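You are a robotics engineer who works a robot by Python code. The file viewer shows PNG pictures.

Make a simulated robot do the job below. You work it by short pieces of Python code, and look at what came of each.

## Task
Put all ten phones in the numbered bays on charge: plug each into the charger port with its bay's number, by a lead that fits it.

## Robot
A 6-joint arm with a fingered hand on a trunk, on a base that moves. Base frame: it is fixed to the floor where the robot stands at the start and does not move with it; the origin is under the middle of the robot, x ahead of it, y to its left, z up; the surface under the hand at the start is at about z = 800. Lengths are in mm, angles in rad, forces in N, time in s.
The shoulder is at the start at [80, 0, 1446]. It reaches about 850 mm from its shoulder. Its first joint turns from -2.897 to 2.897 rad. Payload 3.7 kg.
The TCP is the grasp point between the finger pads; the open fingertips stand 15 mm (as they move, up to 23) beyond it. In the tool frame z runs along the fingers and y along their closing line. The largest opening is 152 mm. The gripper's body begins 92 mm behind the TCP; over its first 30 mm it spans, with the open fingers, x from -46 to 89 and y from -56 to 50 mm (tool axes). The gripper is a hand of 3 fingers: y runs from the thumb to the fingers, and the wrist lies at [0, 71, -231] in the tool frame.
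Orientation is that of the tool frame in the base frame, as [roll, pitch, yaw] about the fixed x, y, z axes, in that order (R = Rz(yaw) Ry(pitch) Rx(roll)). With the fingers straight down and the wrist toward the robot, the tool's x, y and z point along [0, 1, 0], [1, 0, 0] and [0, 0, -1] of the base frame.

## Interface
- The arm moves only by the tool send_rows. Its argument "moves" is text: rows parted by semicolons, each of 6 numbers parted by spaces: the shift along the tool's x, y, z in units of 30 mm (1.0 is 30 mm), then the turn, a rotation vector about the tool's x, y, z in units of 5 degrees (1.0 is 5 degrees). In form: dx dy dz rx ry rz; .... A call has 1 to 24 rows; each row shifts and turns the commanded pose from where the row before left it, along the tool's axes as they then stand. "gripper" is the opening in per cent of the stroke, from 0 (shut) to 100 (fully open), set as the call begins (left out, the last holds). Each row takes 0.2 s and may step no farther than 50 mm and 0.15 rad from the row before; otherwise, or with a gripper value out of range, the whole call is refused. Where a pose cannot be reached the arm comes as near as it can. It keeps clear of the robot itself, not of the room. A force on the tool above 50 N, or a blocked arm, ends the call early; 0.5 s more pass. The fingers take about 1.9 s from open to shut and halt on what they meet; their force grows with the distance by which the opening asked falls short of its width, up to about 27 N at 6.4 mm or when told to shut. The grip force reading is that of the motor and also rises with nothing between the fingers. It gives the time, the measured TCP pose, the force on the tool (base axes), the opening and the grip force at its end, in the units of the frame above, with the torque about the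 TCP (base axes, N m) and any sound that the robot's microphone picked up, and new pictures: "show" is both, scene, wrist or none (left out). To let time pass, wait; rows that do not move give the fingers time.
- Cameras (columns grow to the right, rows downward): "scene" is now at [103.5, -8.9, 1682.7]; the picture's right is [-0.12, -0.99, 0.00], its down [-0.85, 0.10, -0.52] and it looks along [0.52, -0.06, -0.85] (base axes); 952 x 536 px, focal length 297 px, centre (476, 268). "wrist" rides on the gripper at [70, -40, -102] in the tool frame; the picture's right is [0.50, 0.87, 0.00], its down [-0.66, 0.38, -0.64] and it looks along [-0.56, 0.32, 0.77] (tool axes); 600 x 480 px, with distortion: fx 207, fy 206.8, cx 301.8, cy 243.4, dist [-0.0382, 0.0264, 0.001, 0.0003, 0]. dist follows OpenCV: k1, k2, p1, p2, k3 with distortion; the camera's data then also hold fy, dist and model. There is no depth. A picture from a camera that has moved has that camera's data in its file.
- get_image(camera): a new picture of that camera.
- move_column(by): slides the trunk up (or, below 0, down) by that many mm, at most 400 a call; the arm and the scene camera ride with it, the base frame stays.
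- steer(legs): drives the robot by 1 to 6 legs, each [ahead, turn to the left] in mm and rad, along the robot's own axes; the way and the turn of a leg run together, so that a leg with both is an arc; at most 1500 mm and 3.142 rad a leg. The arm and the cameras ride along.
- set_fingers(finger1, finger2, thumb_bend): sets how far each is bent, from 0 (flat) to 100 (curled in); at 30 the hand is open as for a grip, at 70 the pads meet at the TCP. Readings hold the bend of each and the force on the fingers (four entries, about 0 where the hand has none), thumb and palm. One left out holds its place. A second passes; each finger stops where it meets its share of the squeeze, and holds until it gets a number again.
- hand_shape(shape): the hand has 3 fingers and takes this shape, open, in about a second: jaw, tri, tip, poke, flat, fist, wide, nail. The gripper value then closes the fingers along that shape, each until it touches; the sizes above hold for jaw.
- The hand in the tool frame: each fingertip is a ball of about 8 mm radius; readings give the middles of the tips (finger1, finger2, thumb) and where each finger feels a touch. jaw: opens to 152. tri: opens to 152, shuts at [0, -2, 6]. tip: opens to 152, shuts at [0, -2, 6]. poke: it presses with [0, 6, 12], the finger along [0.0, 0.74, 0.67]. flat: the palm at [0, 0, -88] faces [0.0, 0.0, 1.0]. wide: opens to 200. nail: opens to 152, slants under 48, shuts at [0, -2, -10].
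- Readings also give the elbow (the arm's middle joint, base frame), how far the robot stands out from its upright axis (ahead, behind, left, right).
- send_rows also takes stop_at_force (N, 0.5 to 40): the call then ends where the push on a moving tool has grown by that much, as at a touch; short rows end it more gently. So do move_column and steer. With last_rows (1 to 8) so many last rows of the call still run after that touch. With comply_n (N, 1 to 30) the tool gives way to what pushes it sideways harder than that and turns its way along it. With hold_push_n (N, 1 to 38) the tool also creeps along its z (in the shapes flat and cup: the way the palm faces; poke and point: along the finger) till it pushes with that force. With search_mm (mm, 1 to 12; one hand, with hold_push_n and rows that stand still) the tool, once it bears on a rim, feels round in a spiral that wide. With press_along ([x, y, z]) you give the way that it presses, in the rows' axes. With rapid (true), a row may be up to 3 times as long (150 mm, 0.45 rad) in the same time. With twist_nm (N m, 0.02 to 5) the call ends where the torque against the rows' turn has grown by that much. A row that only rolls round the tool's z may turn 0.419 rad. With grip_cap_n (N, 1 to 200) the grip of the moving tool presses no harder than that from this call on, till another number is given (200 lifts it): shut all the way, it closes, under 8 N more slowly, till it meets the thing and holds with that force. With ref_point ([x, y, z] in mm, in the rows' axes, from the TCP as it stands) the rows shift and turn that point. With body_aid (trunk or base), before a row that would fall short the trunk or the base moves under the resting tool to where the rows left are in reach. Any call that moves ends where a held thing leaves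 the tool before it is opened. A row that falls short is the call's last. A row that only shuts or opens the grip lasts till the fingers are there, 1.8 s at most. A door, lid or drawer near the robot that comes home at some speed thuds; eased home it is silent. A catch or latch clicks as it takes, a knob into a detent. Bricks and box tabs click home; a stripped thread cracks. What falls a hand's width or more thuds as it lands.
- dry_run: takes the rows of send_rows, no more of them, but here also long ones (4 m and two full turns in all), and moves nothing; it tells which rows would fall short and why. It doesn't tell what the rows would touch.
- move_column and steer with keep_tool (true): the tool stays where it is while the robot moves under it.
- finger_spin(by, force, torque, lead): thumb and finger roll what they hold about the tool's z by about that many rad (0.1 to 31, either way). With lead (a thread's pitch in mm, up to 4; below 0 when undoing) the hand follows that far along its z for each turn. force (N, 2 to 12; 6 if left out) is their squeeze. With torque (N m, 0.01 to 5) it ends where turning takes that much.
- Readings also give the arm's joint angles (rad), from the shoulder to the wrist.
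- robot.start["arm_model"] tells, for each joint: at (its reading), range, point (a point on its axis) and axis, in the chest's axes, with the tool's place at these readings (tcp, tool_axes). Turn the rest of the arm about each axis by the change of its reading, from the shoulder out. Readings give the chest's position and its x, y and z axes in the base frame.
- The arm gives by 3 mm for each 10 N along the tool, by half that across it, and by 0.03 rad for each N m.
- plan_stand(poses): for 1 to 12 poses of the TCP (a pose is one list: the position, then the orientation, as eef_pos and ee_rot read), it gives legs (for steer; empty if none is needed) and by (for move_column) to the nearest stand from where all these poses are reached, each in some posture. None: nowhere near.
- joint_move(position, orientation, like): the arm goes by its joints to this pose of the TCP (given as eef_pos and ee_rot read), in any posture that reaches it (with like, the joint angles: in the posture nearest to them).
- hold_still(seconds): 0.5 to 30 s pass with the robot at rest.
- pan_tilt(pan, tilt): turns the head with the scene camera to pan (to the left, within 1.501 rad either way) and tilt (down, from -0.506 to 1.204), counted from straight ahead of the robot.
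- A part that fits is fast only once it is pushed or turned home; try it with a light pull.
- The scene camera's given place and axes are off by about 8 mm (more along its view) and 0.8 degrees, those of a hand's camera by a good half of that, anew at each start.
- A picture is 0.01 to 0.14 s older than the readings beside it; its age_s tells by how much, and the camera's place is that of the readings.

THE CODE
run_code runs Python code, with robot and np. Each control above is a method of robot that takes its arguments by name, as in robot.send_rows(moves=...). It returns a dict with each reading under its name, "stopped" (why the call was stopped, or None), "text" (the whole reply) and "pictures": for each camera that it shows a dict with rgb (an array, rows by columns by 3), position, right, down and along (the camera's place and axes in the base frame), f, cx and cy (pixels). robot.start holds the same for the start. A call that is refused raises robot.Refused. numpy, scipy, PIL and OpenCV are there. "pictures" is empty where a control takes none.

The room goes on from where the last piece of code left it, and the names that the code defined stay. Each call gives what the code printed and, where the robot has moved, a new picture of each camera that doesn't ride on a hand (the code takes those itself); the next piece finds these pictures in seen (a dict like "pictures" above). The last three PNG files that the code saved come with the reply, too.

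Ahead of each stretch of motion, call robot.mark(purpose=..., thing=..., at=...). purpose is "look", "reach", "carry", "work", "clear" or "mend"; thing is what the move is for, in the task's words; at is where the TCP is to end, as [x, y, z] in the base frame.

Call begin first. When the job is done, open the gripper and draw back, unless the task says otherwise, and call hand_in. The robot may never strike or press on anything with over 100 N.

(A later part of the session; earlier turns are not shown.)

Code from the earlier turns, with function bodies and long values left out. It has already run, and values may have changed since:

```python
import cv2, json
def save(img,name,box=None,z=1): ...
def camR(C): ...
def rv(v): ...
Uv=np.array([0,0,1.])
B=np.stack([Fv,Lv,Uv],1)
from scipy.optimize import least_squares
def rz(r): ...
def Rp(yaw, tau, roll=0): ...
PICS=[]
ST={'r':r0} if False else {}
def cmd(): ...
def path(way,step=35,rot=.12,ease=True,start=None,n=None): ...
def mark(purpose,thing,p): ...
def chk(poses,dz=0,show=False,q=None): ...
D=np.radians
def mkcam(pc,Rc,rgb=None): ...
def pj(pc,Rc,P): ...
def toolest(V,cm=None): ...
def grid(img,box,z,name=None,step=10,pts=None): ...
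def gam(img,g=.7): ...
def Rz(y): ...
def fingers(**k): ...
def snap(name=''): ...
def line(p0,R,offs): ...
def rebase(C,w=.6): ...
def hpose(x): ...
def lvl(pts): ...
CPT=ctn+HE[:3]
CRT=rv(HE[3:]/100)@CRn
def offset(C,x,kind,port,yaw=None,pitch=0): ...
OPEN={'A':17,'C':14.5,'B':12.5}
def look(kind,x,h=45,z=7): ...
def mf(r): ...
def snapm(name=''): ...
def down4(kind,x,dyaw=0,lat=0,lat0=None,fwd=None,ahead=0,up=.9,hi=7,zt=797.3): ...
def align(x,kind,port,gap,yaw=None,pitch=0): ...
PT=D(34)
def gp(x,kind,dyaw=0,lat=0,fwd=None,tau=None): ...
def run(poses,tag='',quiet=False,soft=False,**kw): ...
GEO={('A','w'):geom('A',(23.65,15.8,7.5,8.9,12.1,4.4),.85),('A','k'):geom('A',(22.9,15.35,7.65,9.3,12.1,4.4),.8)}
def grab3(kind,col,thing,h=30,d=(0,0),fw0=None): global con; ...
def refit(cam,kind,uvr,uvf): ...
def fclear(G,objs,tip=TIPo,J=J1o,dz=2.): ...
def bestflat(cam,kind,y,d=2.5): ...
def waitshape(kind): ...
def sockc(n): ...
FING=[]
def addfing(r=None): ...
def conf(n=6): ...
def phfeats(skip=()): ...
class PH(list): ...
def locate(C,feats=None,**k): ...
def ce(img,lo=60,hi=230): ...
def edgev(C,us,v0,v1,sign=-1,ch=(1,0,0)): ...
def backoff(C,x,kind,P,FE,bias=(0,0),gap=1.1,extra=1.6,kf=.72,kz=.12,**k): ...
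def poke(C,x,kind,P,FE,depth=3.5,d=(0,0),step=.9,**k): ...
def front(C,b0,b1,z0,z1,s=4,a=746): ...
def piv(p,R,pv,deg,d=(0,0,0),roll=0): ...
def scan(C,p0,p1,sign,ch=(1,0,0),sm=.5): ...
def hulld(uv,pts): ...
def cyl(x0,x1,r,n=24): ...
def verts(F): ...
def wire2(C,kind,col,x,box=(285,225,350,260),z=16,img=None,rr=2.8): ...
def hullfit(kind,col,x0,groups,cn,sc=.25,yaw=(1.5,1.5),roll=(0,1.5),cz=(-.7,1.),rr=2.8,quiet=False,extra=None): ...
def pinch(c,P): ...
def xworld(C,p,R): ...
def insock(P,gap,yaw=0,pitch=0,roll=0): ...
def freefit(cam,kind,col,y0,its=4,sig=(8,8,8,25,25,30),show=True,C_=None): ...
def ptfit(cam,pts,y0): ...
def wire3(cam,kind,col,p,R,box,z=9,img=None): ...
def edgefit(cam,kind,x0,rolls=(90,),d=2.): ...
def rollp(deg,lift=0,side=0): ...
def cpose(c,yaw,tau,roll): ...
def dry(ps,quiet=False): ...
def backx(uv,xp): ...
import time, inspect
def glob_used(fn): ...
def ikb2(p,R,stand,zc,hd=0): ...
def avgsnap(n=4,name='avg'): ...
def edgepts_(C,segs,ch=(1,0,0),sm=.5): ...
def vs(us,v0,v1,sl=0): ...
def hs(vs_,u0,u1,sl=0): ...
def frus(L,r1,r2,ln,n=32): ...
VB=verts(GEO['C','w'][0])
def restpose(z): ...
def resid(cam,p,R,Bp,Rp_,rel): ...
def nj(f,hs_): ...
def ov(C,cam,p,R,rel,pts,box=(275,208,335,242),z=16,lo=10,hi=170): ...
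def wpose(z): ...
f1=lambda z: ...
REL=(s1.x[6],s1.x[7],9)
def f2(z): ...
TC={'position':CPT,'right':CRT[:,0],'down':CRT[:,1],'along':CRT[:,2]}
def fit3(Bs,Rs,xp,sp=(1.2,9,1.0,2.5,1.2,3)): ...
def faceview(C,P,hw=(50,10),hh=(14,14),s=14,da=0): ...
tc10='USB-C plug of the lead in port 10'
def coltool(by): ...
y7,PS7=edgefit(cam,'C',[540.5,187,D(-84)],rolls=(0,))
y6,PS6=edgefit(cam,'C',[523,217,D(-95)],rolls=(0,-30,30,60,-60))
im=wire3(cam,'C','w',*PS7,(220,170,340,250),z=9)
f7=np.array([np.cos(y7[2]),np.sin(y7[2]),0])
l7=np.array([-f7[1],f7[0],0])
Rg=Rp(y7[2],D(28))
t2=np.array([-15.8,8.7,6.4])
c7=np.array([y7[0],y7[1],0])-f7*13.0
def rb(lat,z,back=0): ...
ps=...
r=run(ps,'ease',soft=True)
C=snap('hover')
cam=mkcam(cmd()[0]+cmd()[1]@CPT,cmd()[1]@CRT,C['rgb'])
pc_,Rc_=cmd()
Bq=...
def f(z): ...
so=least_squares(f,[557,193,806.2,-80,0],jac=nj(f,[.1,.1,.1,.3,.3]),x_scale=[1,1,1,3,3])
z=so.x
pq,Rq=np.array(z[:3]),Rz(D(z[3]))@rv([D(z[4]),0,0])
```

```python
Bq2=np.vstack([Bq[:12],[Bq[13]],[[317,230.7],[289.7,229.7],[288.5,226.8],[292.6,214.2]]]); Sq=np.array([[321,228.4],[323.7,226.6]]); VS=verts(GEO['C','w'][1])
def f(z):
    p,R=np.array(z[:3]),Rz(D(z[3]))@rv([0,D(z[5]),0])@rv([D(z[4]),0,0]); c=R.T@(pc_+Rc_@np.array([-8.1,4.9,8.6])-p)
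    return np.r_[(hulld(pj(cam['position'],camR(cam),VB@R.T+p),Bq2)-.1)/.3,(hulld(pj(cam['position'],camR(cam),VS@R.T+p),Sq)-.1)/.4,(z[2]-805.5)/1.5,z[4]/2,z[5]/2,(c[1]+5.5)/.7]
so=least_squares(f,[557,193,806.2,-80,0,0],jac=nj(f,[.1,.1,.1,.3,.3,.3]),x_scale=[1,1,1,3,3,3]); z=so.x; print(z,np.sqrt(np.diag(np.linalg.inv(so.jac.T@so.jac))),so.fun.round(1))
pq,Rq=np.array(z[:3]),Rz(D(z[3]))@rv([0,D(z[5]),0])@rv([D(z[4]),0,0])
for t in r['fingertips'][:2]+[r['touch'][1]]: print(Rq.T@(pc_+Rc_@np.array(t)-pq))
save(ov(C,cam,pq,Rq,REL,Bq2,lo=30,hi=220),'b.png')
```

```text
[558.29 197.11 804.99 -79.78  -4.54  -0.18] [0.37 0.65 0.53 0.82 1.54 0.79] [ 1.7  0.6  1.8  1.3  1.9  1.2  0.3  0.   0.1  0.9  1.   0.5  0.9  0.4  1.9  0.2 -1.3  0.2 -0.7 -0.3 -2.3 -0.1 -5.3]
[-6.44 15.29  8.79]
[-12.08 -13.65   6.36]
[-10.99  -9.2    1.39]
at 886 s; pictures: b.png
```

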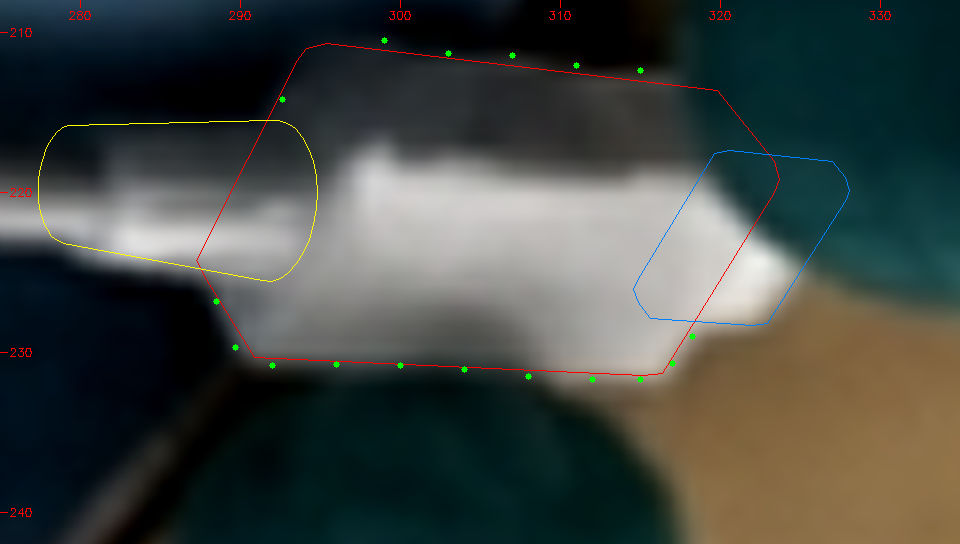

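```python
def f(z):
    p,R=np.array(z[:3]),Rz(D(z[3]))@rv([0,D(z[5]),0])@rv([D(z[4]),0,0])
    return np.r_[(hulld(pj(cam['position'],camR(cam),VB@R.T+p),Bq2)-.15)/.3,(hulld(pj(cam['position'],camR(cam),VS@R.T+p),Sq)-.15)/.4,(z[2]-807.8)/.7,z[4]/2,z[5]/1]
so=least_squares(f,[560,200,808,-80,0,0],jac=nj(f,[.1,.1,.1,.3,.3,.3]),x_scale=[1,1,1,3,3,3]); z=so.x; print(z,so.fun.round(1))
pq,Rq=np.array(z[:3]),Rz(D(z[3])); f7=Rq[:,0]; l7=Rq[:,1]
Rg=Rp(D(z[3]),D(28)); CP=np.array([0,6.5,6.5]); G=pq-f7*16.3+Uv*4.3-Rg@CP; print(G,pc_)
mark('reach',tc10,G); r=run([(pc_*.6+G*.4+Uv*4,Rg),(G+Uv*3.5,Rg)],'back'); print(r['fingertips'],r['bend'],r['finger forces'][:2])
C=snap('hover'); rebase(C,.7); cam=mkcam(cmd()[0]+cmd()[1]@CPT,cmd()[1]@CRT,C['rgb']); C['cam']=cam
save(ov(C,cam,pq,Rq,REL,[],lo=30,hi=220,box=(275,200,345,250)),'b.png')
```

```text
[560.15 200.55 807.79 -81.35  -0.46   1.37] [ 0.3 -0.7  0.6  0.2  0.9  0.8 -0.1 -0.4 -0.3  0.5  0.6  0.1  0.   0.   0.6 -0.6 -0.6  0.2 -1.2 -0.  -0.2  1.4]
[556.37 225.35 814.77] [554.4  215.65 812.36]
back t 886.6 stop None p [556.31 224.46 817.6 ] err [-0.06 -0.89 -0.67] rerr [ 0.21 -0.2  -0.06] F [-0.77  0.47  0.6 ] ff [0.0, 0.0, 0.0, 0.0, 0.0, 0.1] zc 1464.9
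[[17.1, 10.3, 5.3], [-16.7, 10.2, 6.2], [-0.7, 30.2, -40.1]] [64.0, 64.0, 100.0] [0.0, 0.0]
at 887 s; pictures: scene, b.png
```

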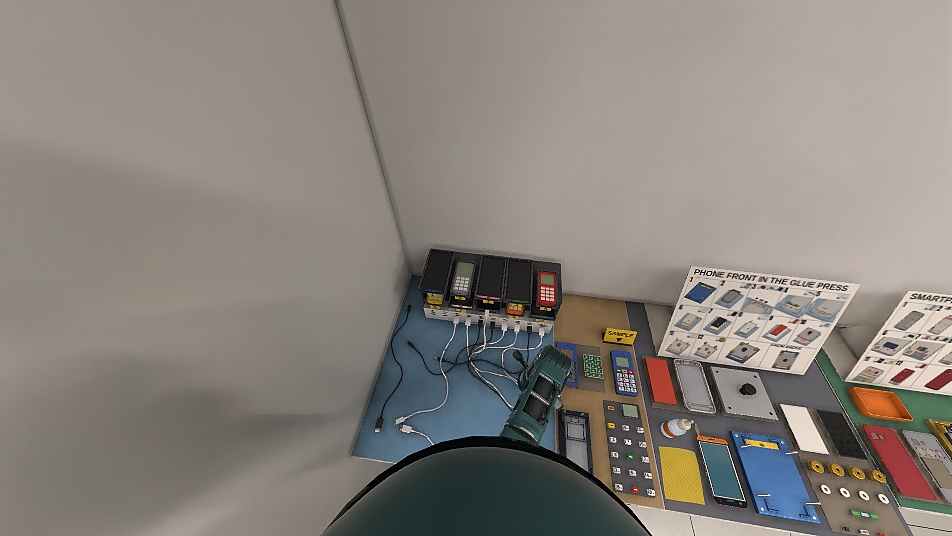

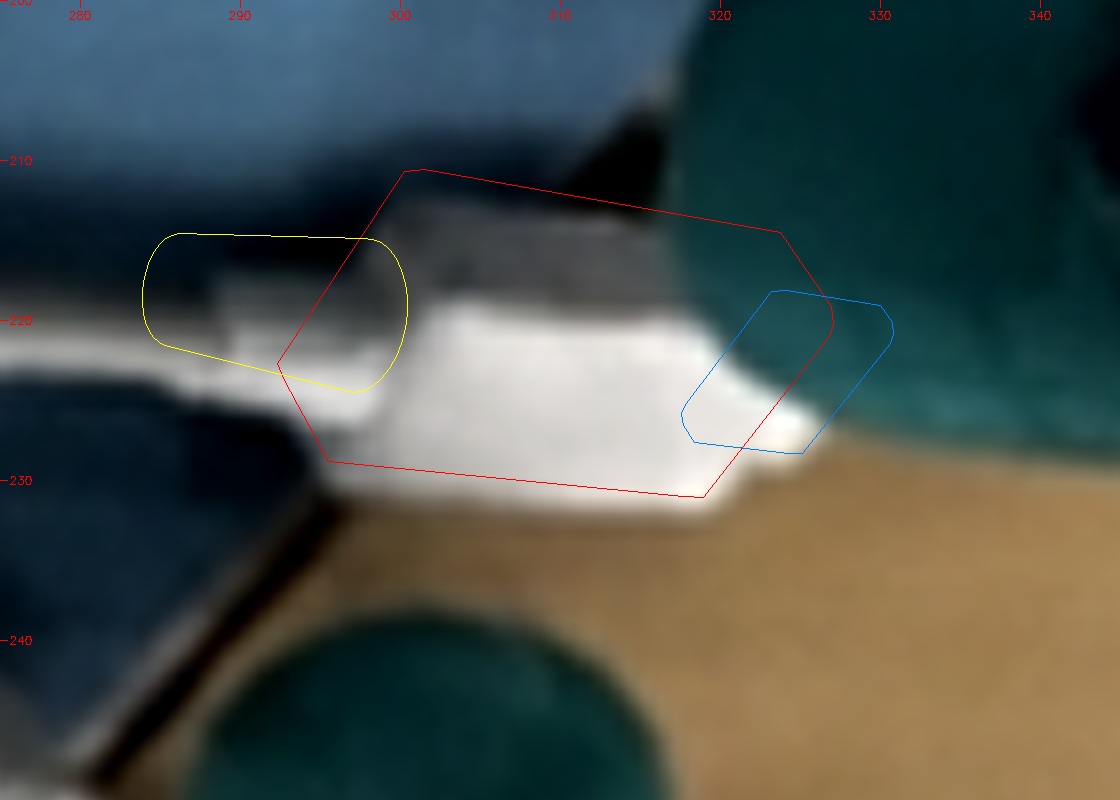

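```python
p,R=cmd(); g=np.array([G[0]-1.0,G[1],p[2]]); print(p, (p+R@np.array([0,10.2,5.8])))
ds=[-2,-3.5,-4.5,-5.5,-6.5,-7.5,-8.5,-9.5]
r=run(line(g,R,[(0,0,d) for d in ds]+[(0,0,ds[-1]+.7)]),'touch',stop_at_force=1.3,last_rows=1); print(r['fingertips'],r.get('touch'))
C=snapm('down'); p,R=toolest(C); cam=mkcam(p+R@CPT,R@CRT,C['rgb']); C['cam']=cam; C['T']=(p,R); Cpre=C
print([p+R@np.array(t) for t in r['fingertips'][:2]])
save(ov(C,cam,pq,Rq,REL,[],lo=30,hi=220,box=(275,200,345,250)),'b.png')
```

```text
[556.7  225.19 817.64] [558.46 213.59 817.3 ]
{'a touch in row 7; it went on from row 9': ''}
touch t 888.8 stop None p [554.92 226.42 812.1 ] err [-0.46  1.07  3.26] rerr [ 0.12 -0.13 -0.07] F [ 0.19 -0.4   1.1 ] ff [0.7, 0.0, 0.0, 0.0, 0.0, 0.1] zc 1464.9
[[17.1, 10.3, 5.3], [-16.7, 10.2, 6.2], [-0.7, 30.2, -40.1]] [[18.3, 4.9, 16.3], None, None]
[array([572.86, 217.93, 812.05]), array([539.49, 212.58, 811.04])]
at 889 s; pictures: scene, b.png
```

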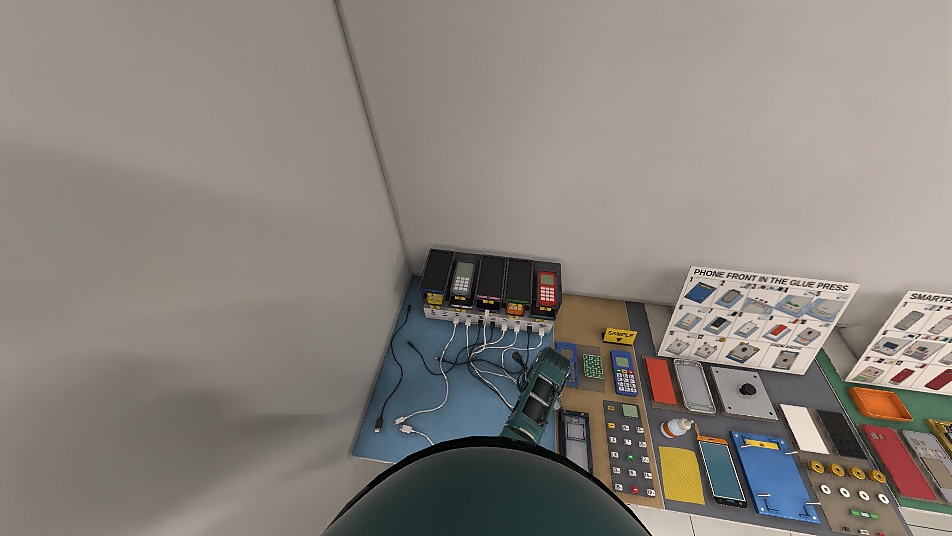

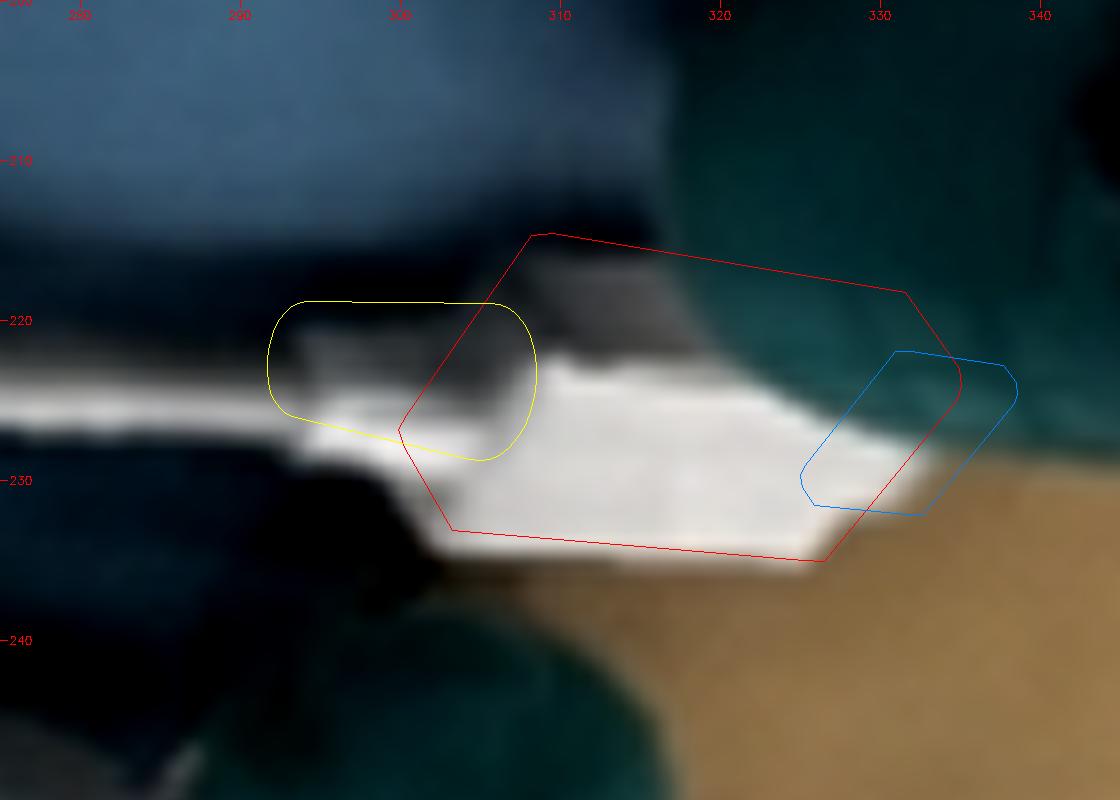

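```python
ST['cmd']=(B@p,B@R); r=run([(p+f7*2.0+l7*.3+Uv*.2,R)],'set',quiet=True)
Cpre=snapm('pre'); pp,Rq2=toolest(Cpre); Cpre['T']=(pp,Rq2); Cpre['cam']=mkcam(pp+Rq2@CPT,Rq2@CRT,Cpre['rgb'])
r=fingers(finger1=72,finger2=72); print(r.get('touch'),r['fingertips'],mf(r))
C=snapm('grip'); p,R=toolest(C); cam=mkcam(p+R@CPT,R@CRT,C['rgb']); C['cam']=cam; C['T']=(p,R); Cg=C
print(pp,p,[ (p+R@np.array(t)).round(1) for t in r['fingertips'][:2]+[t for t in r['touch'][:2] if t is not None]])
save(np.vstack([ov(c,c['cam'],pq,Rq,REL,[],lo=20,hi=220,box=(275,205,345,245),z=15) for c in (Cpre,Cg)]),'b.png')
```

```text
fingers None [67.0, 68.0, 100.0] [(12.4, 8.3), (11.2, 6.6), (-30.2, -40.1)] [8.7, 7.5, 0.0, 0.1, 0.0, 0.1]
[[8.4, 4.8, 11.5], [-5.1, 4.4, 9.8], None] [[10.7, 6.2, 8.3], [-9.5, 5.9, 6.6], [-0.7, 30.2, -40.1]] [ 0.35 -0.93  4.12]
[553.56 224.17 812.64] [555.14 222.73 815.45] [array([567.1, 215. , 811.1]), array([547. , 213.1, 812.4]), array([564.9, 214.4, 807.6]), array([551.4, 213.6, 808.9])]
at 891 s; pictures: scene, b.png
```

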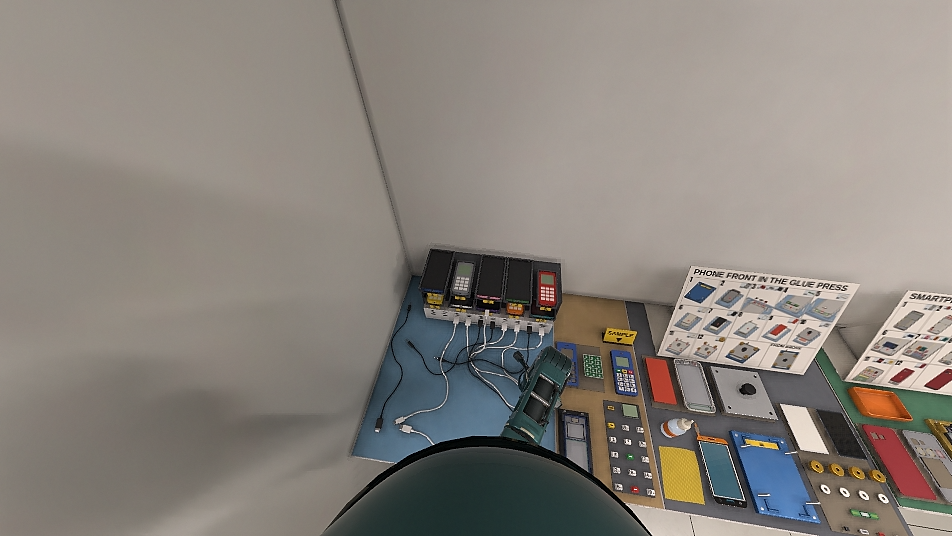

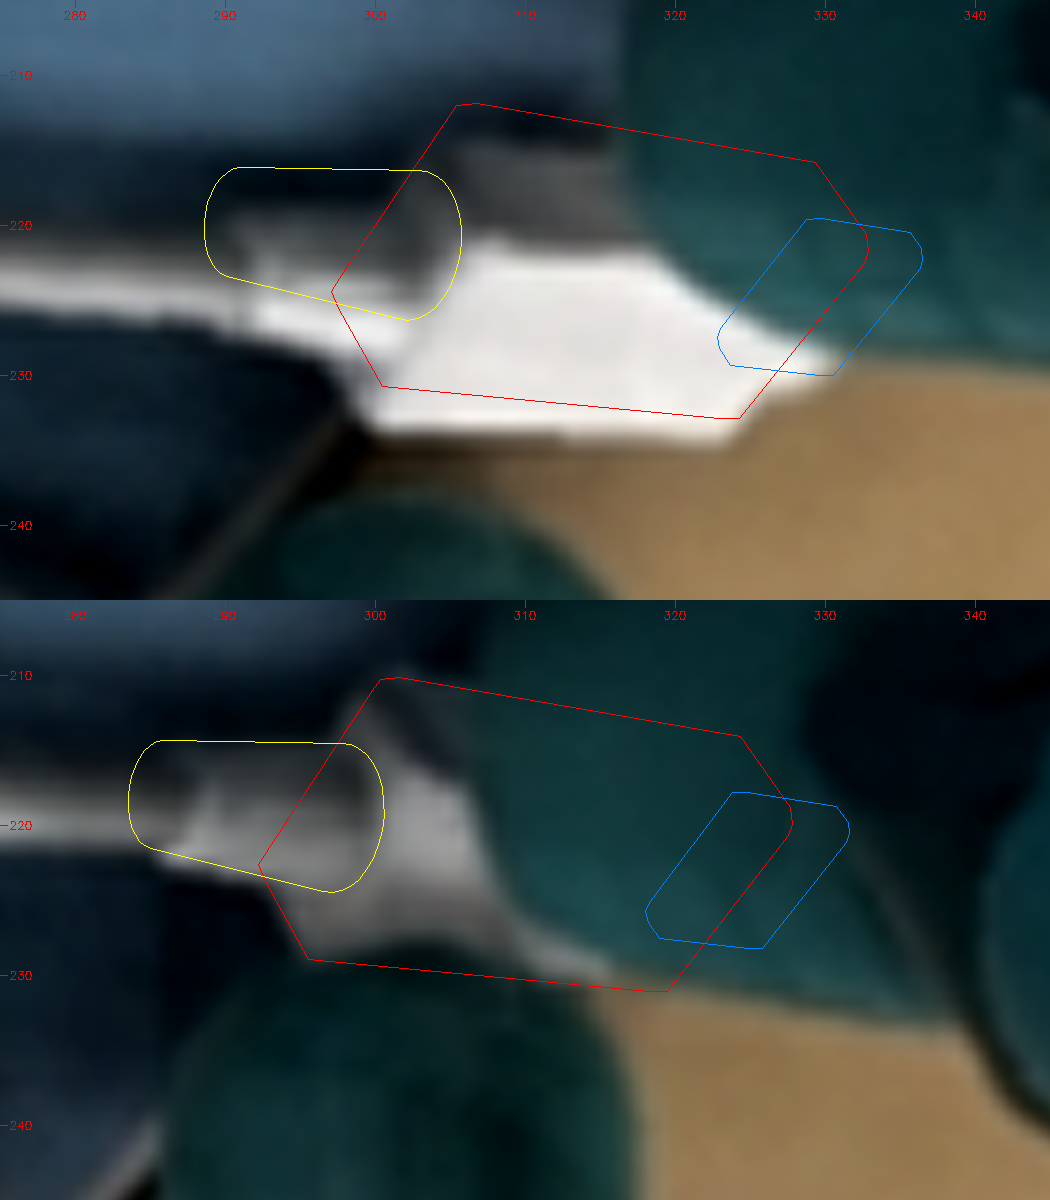

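```python
p,R=Cg['T']; ST['cmd']=(B@p,B@R); d=np.array([7,17,0.])
mark('work',tc10,p+d)
r=run([(p+d*s+Uv*-.8,R) for s in (.15,.45,.8,1)],'slide'); print(r.get('touch'),r['finger forces'][:2])
r=fingers(finger1=63.5,finger2=63.5)
C=snapm('open'); p,R=toolest(C); cam=mkcam(p+R@CPT,R@CRT,C['rgb']); C['cam']=cam
save(ov(C,cam,pq+d,Rq,REL,[],lo=20,hi=220,box=(265,195,345,250),z=14),'b.png'); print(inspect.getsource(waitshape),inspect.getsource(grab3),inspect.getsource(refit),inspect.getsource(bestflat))
```

```text
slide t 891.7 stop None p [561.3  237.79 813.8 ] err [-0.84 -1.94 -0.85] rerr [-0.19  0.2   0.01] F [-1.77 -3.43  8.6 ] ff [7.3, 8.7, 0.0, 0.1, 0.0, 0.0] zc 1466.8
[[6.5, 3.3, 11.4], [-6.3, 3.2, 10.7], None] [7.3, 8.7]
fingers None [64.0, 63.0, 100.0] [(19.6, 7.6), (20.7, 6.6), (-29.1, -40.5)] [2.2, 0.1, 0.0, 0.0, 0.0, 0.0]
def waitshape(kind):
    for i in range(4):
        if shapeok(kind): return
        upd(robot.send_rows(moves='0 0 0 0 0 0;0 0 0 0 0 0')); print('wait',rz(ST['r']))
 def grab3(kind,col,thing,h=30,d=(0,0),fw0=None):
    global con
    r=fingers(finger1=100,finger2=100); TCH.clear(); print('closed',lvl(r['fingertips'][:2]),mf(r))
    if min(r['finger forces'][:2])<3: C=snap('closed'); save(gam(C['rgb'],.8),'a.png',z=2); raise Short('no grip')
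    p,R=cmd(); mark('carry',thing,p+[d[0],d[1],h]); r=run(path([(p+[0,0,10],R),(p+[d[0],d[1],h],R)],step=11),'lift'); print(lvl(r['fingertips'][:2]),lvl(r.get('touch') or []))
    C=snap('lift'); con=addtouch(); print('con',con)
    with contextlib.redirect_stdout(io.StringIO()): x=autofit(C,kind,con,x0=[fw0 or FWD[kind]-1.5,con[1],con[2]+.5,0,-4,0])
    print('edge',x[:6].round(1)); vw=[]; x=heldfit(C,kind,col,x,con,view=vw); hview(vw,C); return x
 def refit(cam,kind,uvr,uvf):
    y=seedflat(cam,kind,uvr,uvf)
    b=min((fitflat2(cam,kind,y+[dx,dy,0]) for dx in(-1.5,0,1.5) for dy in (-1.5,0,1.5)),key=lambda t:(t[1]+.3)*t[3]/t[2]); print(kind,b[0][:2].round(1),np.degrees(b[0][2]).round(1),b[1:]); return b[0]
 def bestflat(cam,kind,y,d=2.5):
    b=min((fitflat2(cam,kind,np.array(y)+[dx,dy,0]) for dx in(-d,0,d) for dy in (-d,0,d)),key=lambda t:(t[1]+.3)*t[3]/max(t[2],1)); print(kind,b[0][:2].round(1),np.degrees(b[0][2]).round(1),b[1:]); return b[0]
at 893 s; pictures: scene, b.png
```

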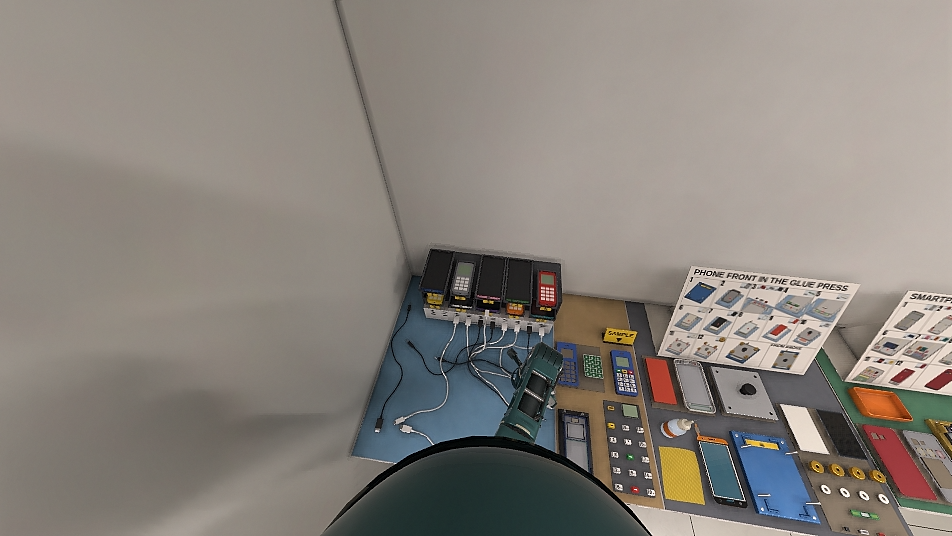

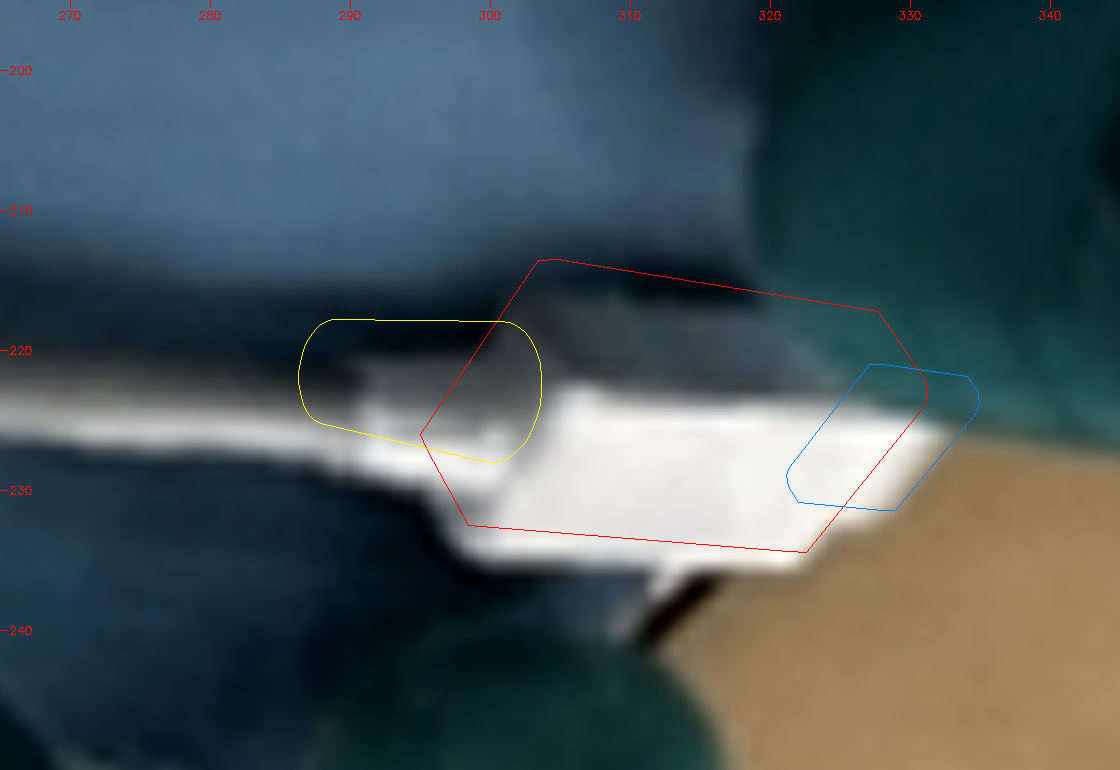

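```python
ST['cmd']=(B@p,B@R); x7=np.array([565.3,216,D(-78.5)]); G=gp(x7,'C'); mark('reach',tc10,G[0])
run([(p+Uv*6,R)],'up',quiet=True)
r=run(path([(G[0]+[0,0,27],G[1])],n=4),'hover',gripper=OPEN['C']); print(rz(r)); 
```

```text
hover t 895.0 stop None p [563.27 235.26 822.4 ] err [ 1.46  2.12 -0.2 ] rerr [0.09 0.08 0.29] F [ 0.11 -0.84  0.4 ] ff [0.0, 0.0, 0.0, 0.0, 0.0, 0.0] zc 1467.1
[(19.8, -9.9), (18.6, -10.5), (18.8, -9.8)]
at 895 s; pictures: scene
```

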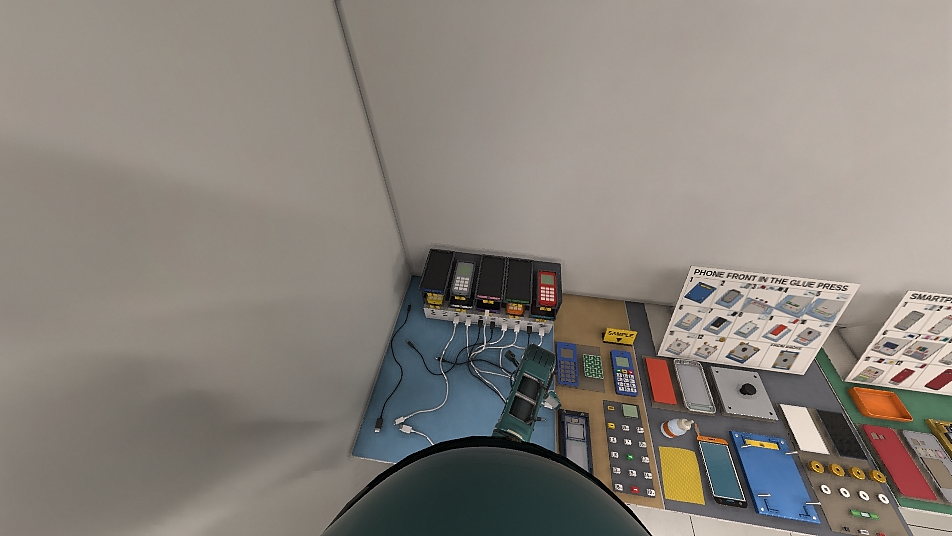

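```python
fingers(thumb_bend=100); C=snap('hover'); rebase(C,.8); x7=look('C',x7); cam=PICS[-1]['cam']; y7,PS7=edgefit(cam,'C',x7,rolls=(0,),d=1.5)
print(fclear(gp(x7,'C'),[('C',y6[:3])]))
```

```text
fingers None [70.0, 70.0, 96.0] [(19.8, -9.9), (18.6, -10.5), (-25.9, -35.0)] [0.1, 0.1, 0.0, 0.0, 0.0, 0.1]
plug [561.65 210.16] -83.0 shift [-3.65 -5.84] 0.65 107 116
[(np.float64(82.1), [561.9, 210.5, -83.1, 0.6, 1.7]), (np.float64(82.0), [561.9, 210.5, -83.2, 0.6, 1.7]), (np.float64(82.0), [561.9, 210.5, -83.2, 0.6, 1.7])]
[[38.2], [1.2]]
at 896 s; pictures: scene, a.png
```

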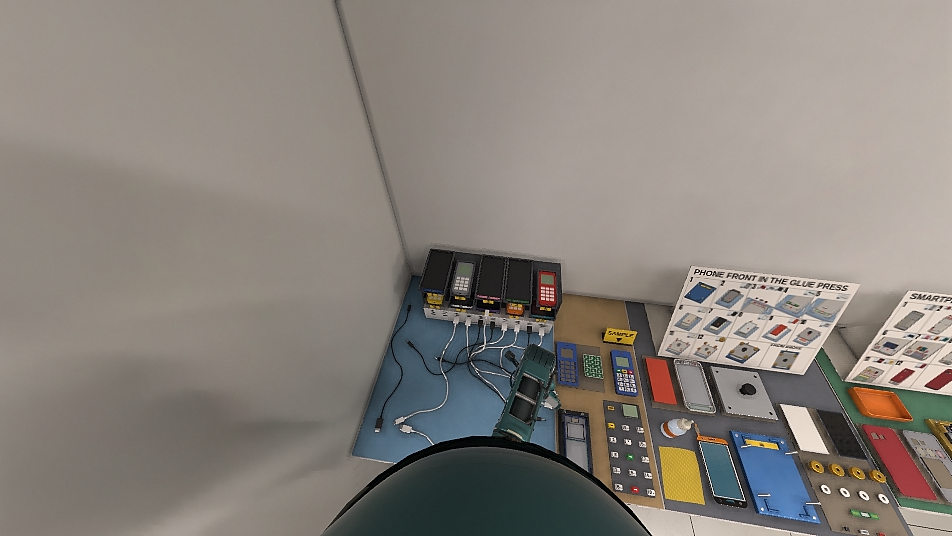

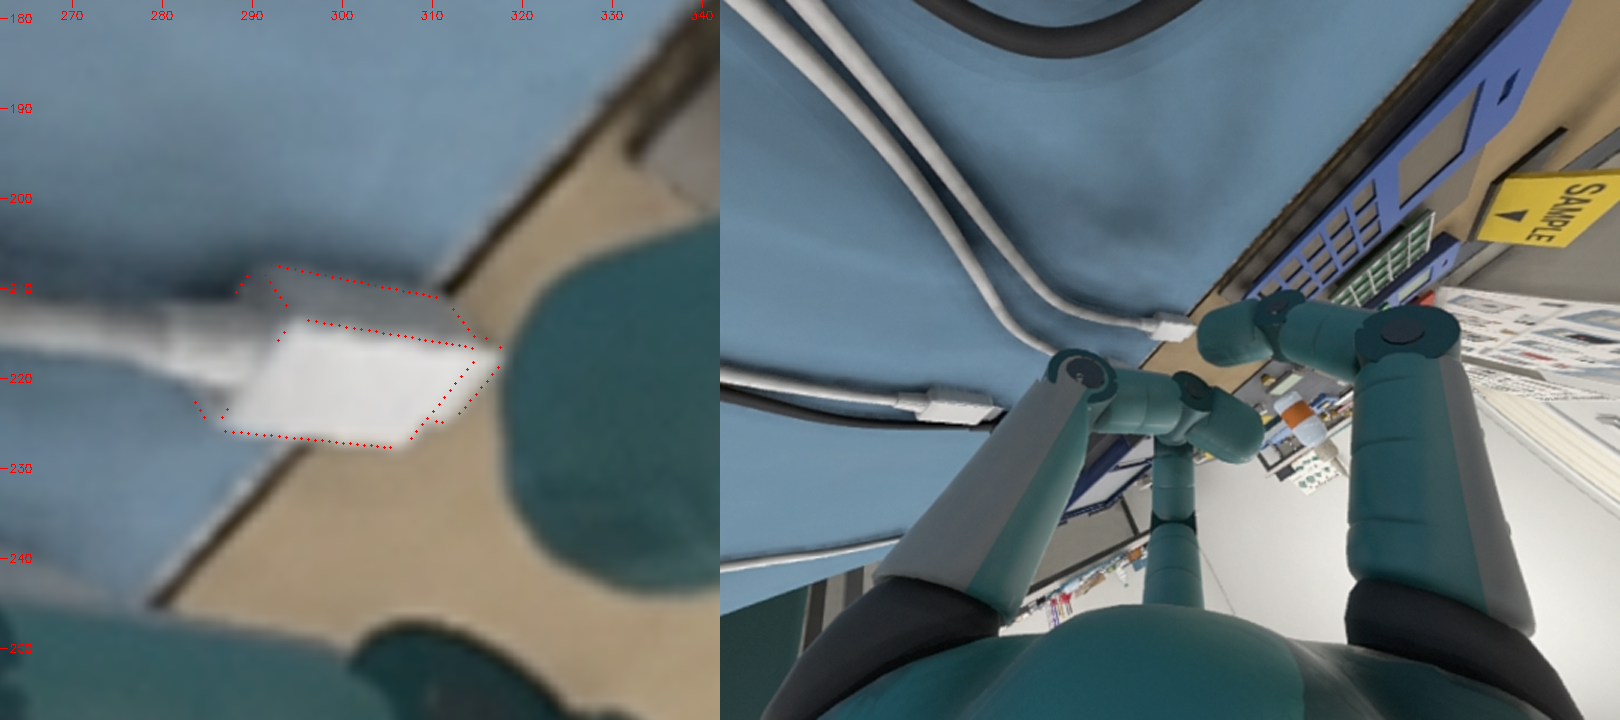

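```python
x7=np.array([561.8,210.4,D(-83.1)]); G=gp(x7,'C',fwd=17.5); mark('reach',tc10,G[0])
ok=down4('C',x7,0,0,None,17.5,up=1.6,zt=798.0); r=ST['r']; print(rz(r),r['finger forces'][:3])
C=PICS[-1]; p,R=toolest(C); cam=mkcam(p+R@CPT,R@CRT,C['rgb']); C['cam']=cam; C['T']=(p,R); Cpre=C; print(p,G[0])
pq,Rq=np.array([x7[0],x7[1],806.2]),Rz(x7[2]); save(ov(C,cam,pq,Rq,REL,[],lo=20,hi=220,box=(275,215,355,265),z=14),'a.png')
```

```text
{'a touch in row 5; it went on from row 7': ''}
touch t 899.5 stop None p [559.85 227.41 798.5 ] err [ 0.16 -0.36  2.7 ] rerr [ 0.03  0.12 -0.21] F [-1.26 -0.16 -0.6 ] ff [0.1, 0.0, 0.0, 0.0, 0.0, 0.0] zc 1467.1
z 798.9 ok True []
[(19.8, -9.9), (18.6, -10.5), (-29.6, -40.6)] [0.1, 0.0, 0.0]
[559.95 227.47 798.87] [559.7  227.77 795.6 ]
at 900 s; pictures: scene, b.png, a.png
```

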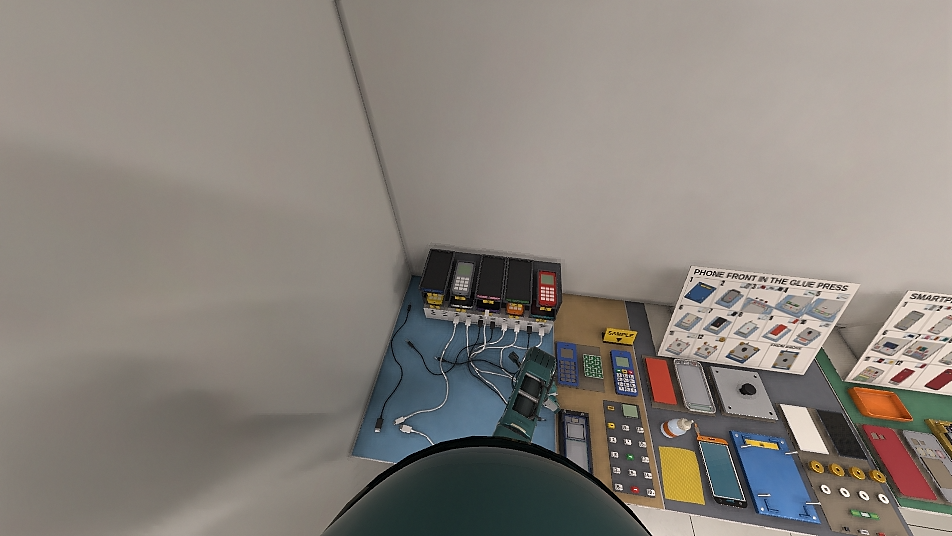

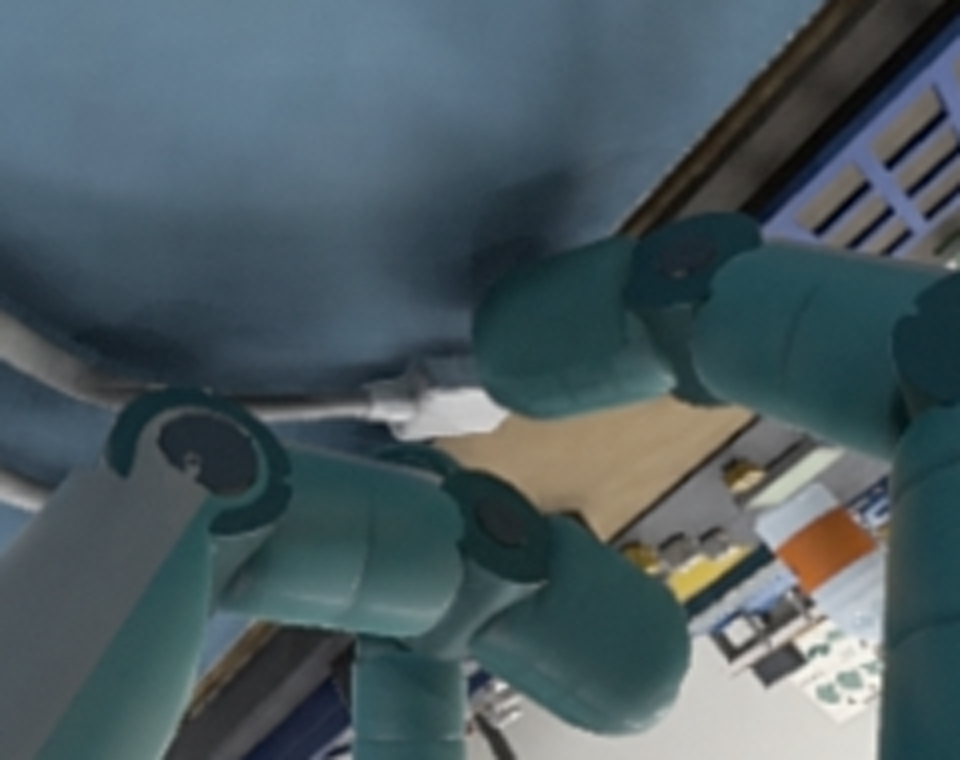

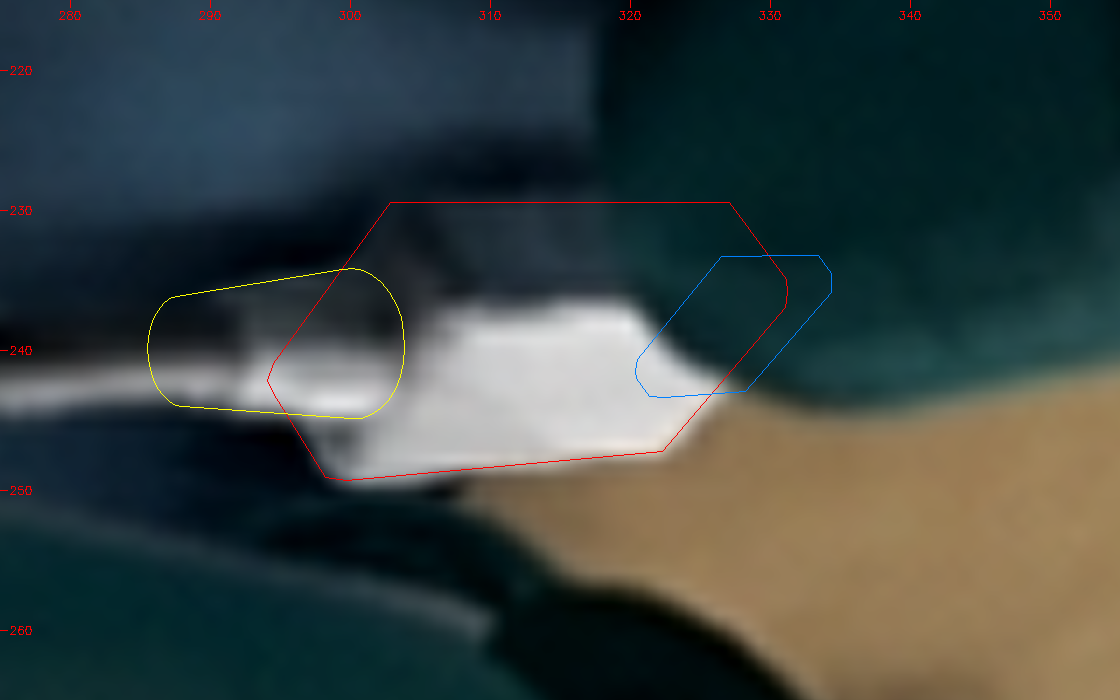

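```python
xpre=xworld(Cpre,pq,Rq); print('pre',xpre)
r=fingers(finger1=100,finger2=100); FING.clear(); print(lvl(r['fingertips'][:2]),lvl(r.get('touch') or []),mf(r))
Cg=snapm('grip'); pg,Rgg=toolest(Cg); Cg['T']=(pg,Rgg); print(pg)
if min(r['finger forces'][:2])>3:
    ST['cmd']=(B@pg,B@Rgg); mark('carry',tc10,align(xpre,'C',sockc(10),14)[0])
    r=run(path([(pg+[0,1,10],Rgg),(pg+[6,8,30],Rp(D(-78),PT))],step=11),'lift'); addfing(r); print(lvl(r['fingertips'][:2]),lvl(r.get('touch') or []))
    C=snap('lift')
    save(np.vstack([ov(c,TC,*hpose(xpre),REL,[],lo=10,hi=220,box=(275,222,345,258),z=14) for c in (Cg,C)]),'a.png')
```

```text
pre [17.63 -0.18  6.13  0.17 -3.93  0.1 ]
fingers None [72.0, 72.0, 100.0] [(16.2, -9.4), (15.5, -10.6), (-29.6, -40.6)] [14.1, 14.1, 0.1, 0.1, 0.0, 0.0]
[array([ 2. , 14.2, 12. ]), array([  1.9, -13.1,  13.3])] [array([5.9, 6.5, 7.3]), array([ 6.8, -6. ,  6.7])] [0.12 0.1  0.52]
[560.   227.43 798.83]
lift t 901.8 stop None p [565.85 235.17 829.3 ] err [-0.16 -0.26  0.47] rerr [-0.22 -0.11 -0.09] F [ 0.44 -0.09  0.3 ] ff [14.2, 14.3, 0.0, 0.0, 0.0, 0.0] zc 1467.1
[array([ 2. , 14.2, 12. ]), array([  1.9, -13.1,  13.3])] [array([5.9, 5.3, 6.8]), array([ 6.9, -7. ,  6.7])]
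at 902 s; pictures: scene, a.png
```

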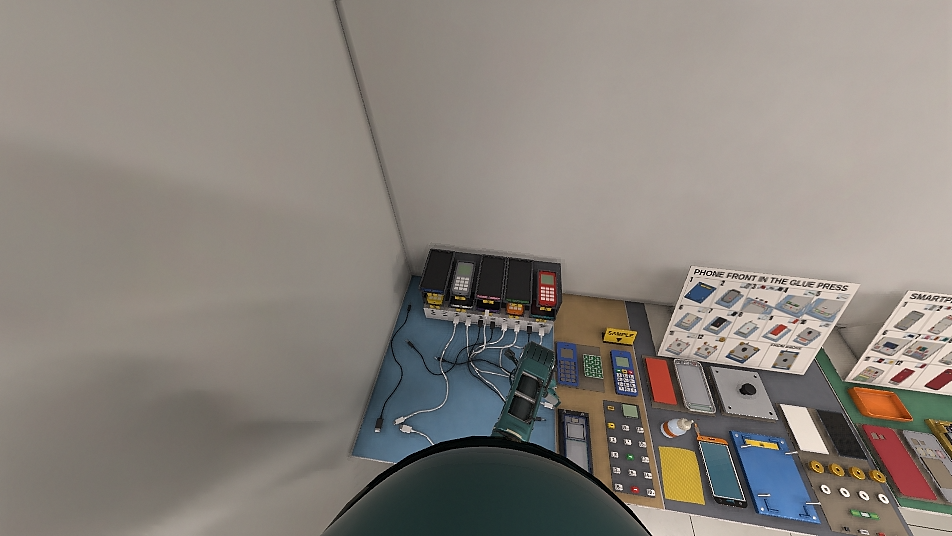

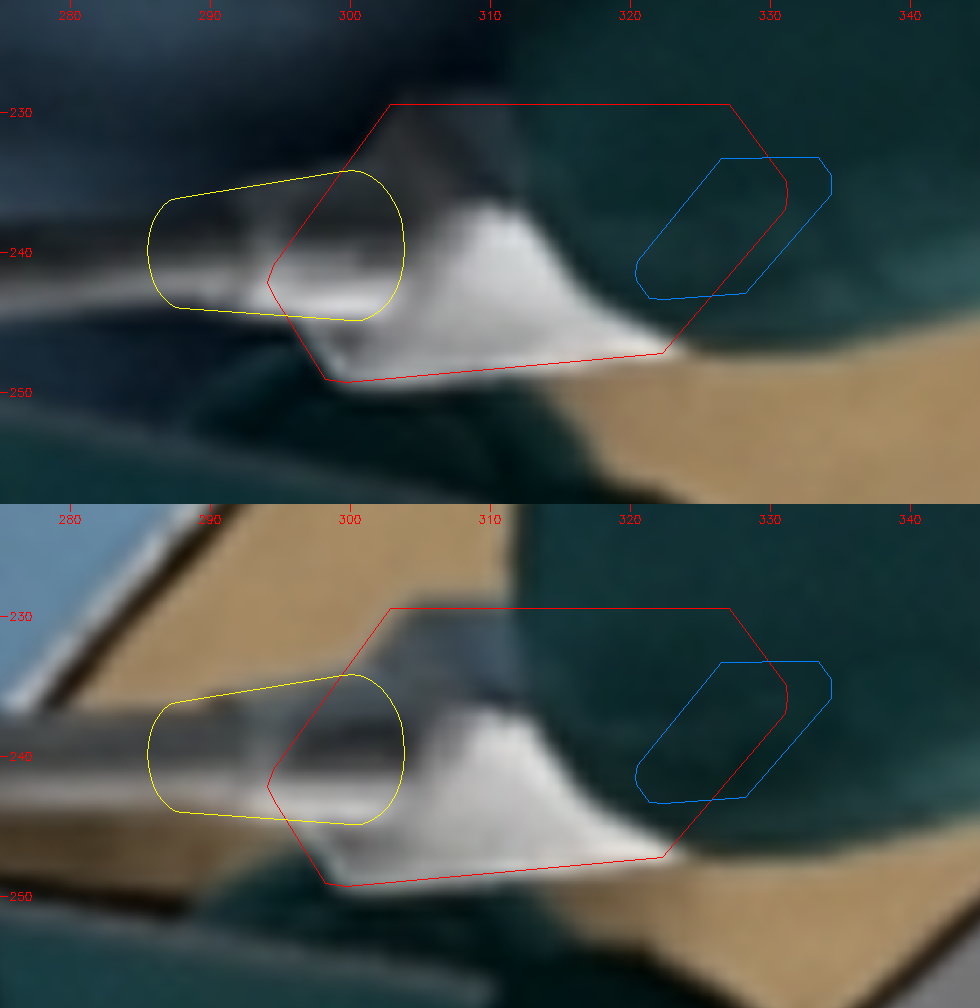

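```python
x=np.array([18.4,-.1,6.1,.2,-3.9,0]); P=sockc(10); FE=PH(phfeats()); col='w'; T1=align(x,'C',P,13)
rebase(C,.5); ps=path([((610,250,872),Rp(D(-42),PT)),(T1[0]+[-32,-2,-2],Rp(D(-6),PT)),T1],step=30,rot=.125); c=chk(ps+[align(x,'C',P,-4)]); print(len(ps),c[:2])
if c[0]>.05 and dry(ps):
    mark('carry',tc10,T1[0]); r=run(ps,'carry'); addfing(r)
    C=snap('pre'); locate(C,FE); offset(C,x,'C',P)
    save(np.hstack([ov(C,TC,*hpose(x),REL,[],lo=10,hi=220,box=(280,215,350,265),z=12),cv2.resize(gam(C['rgb'],.8),(750,600),interpolation=cv2.INTER_CUBIC)]),'a.png')
```

```text
13 (np.float64(0.262), np.float64(0.0))
dry: ok
carry t 904.9 stop None p [706.47 264.87 898.2 ] err [-2.67  0.14 -1.09] rerr [-0.01  0.   -0.1 ] F [0.18 1.38 0.  ] ff [14.4, 14.5, 0.1, 0.0, 0.1, 0.0] zc 1467.1
locate2 [-0.49  0.16  0.03  0.11  0.05  0.04] sd [0.08 0.05 0.06] med 0.21 [('L4', 24), ('L5', 18), ('L9', 36), ('S9', 16), ('D7', 30), ('D8', 54), ('D9', 52), ('D10', 78)]
tip-port (fwd,left,up) [-14.71  -0.28  -0.41] angle (roll,-pitch,yaw) [ 0.1   0.02 -0.03]
at 905 s; pictures: scene, a.png
```

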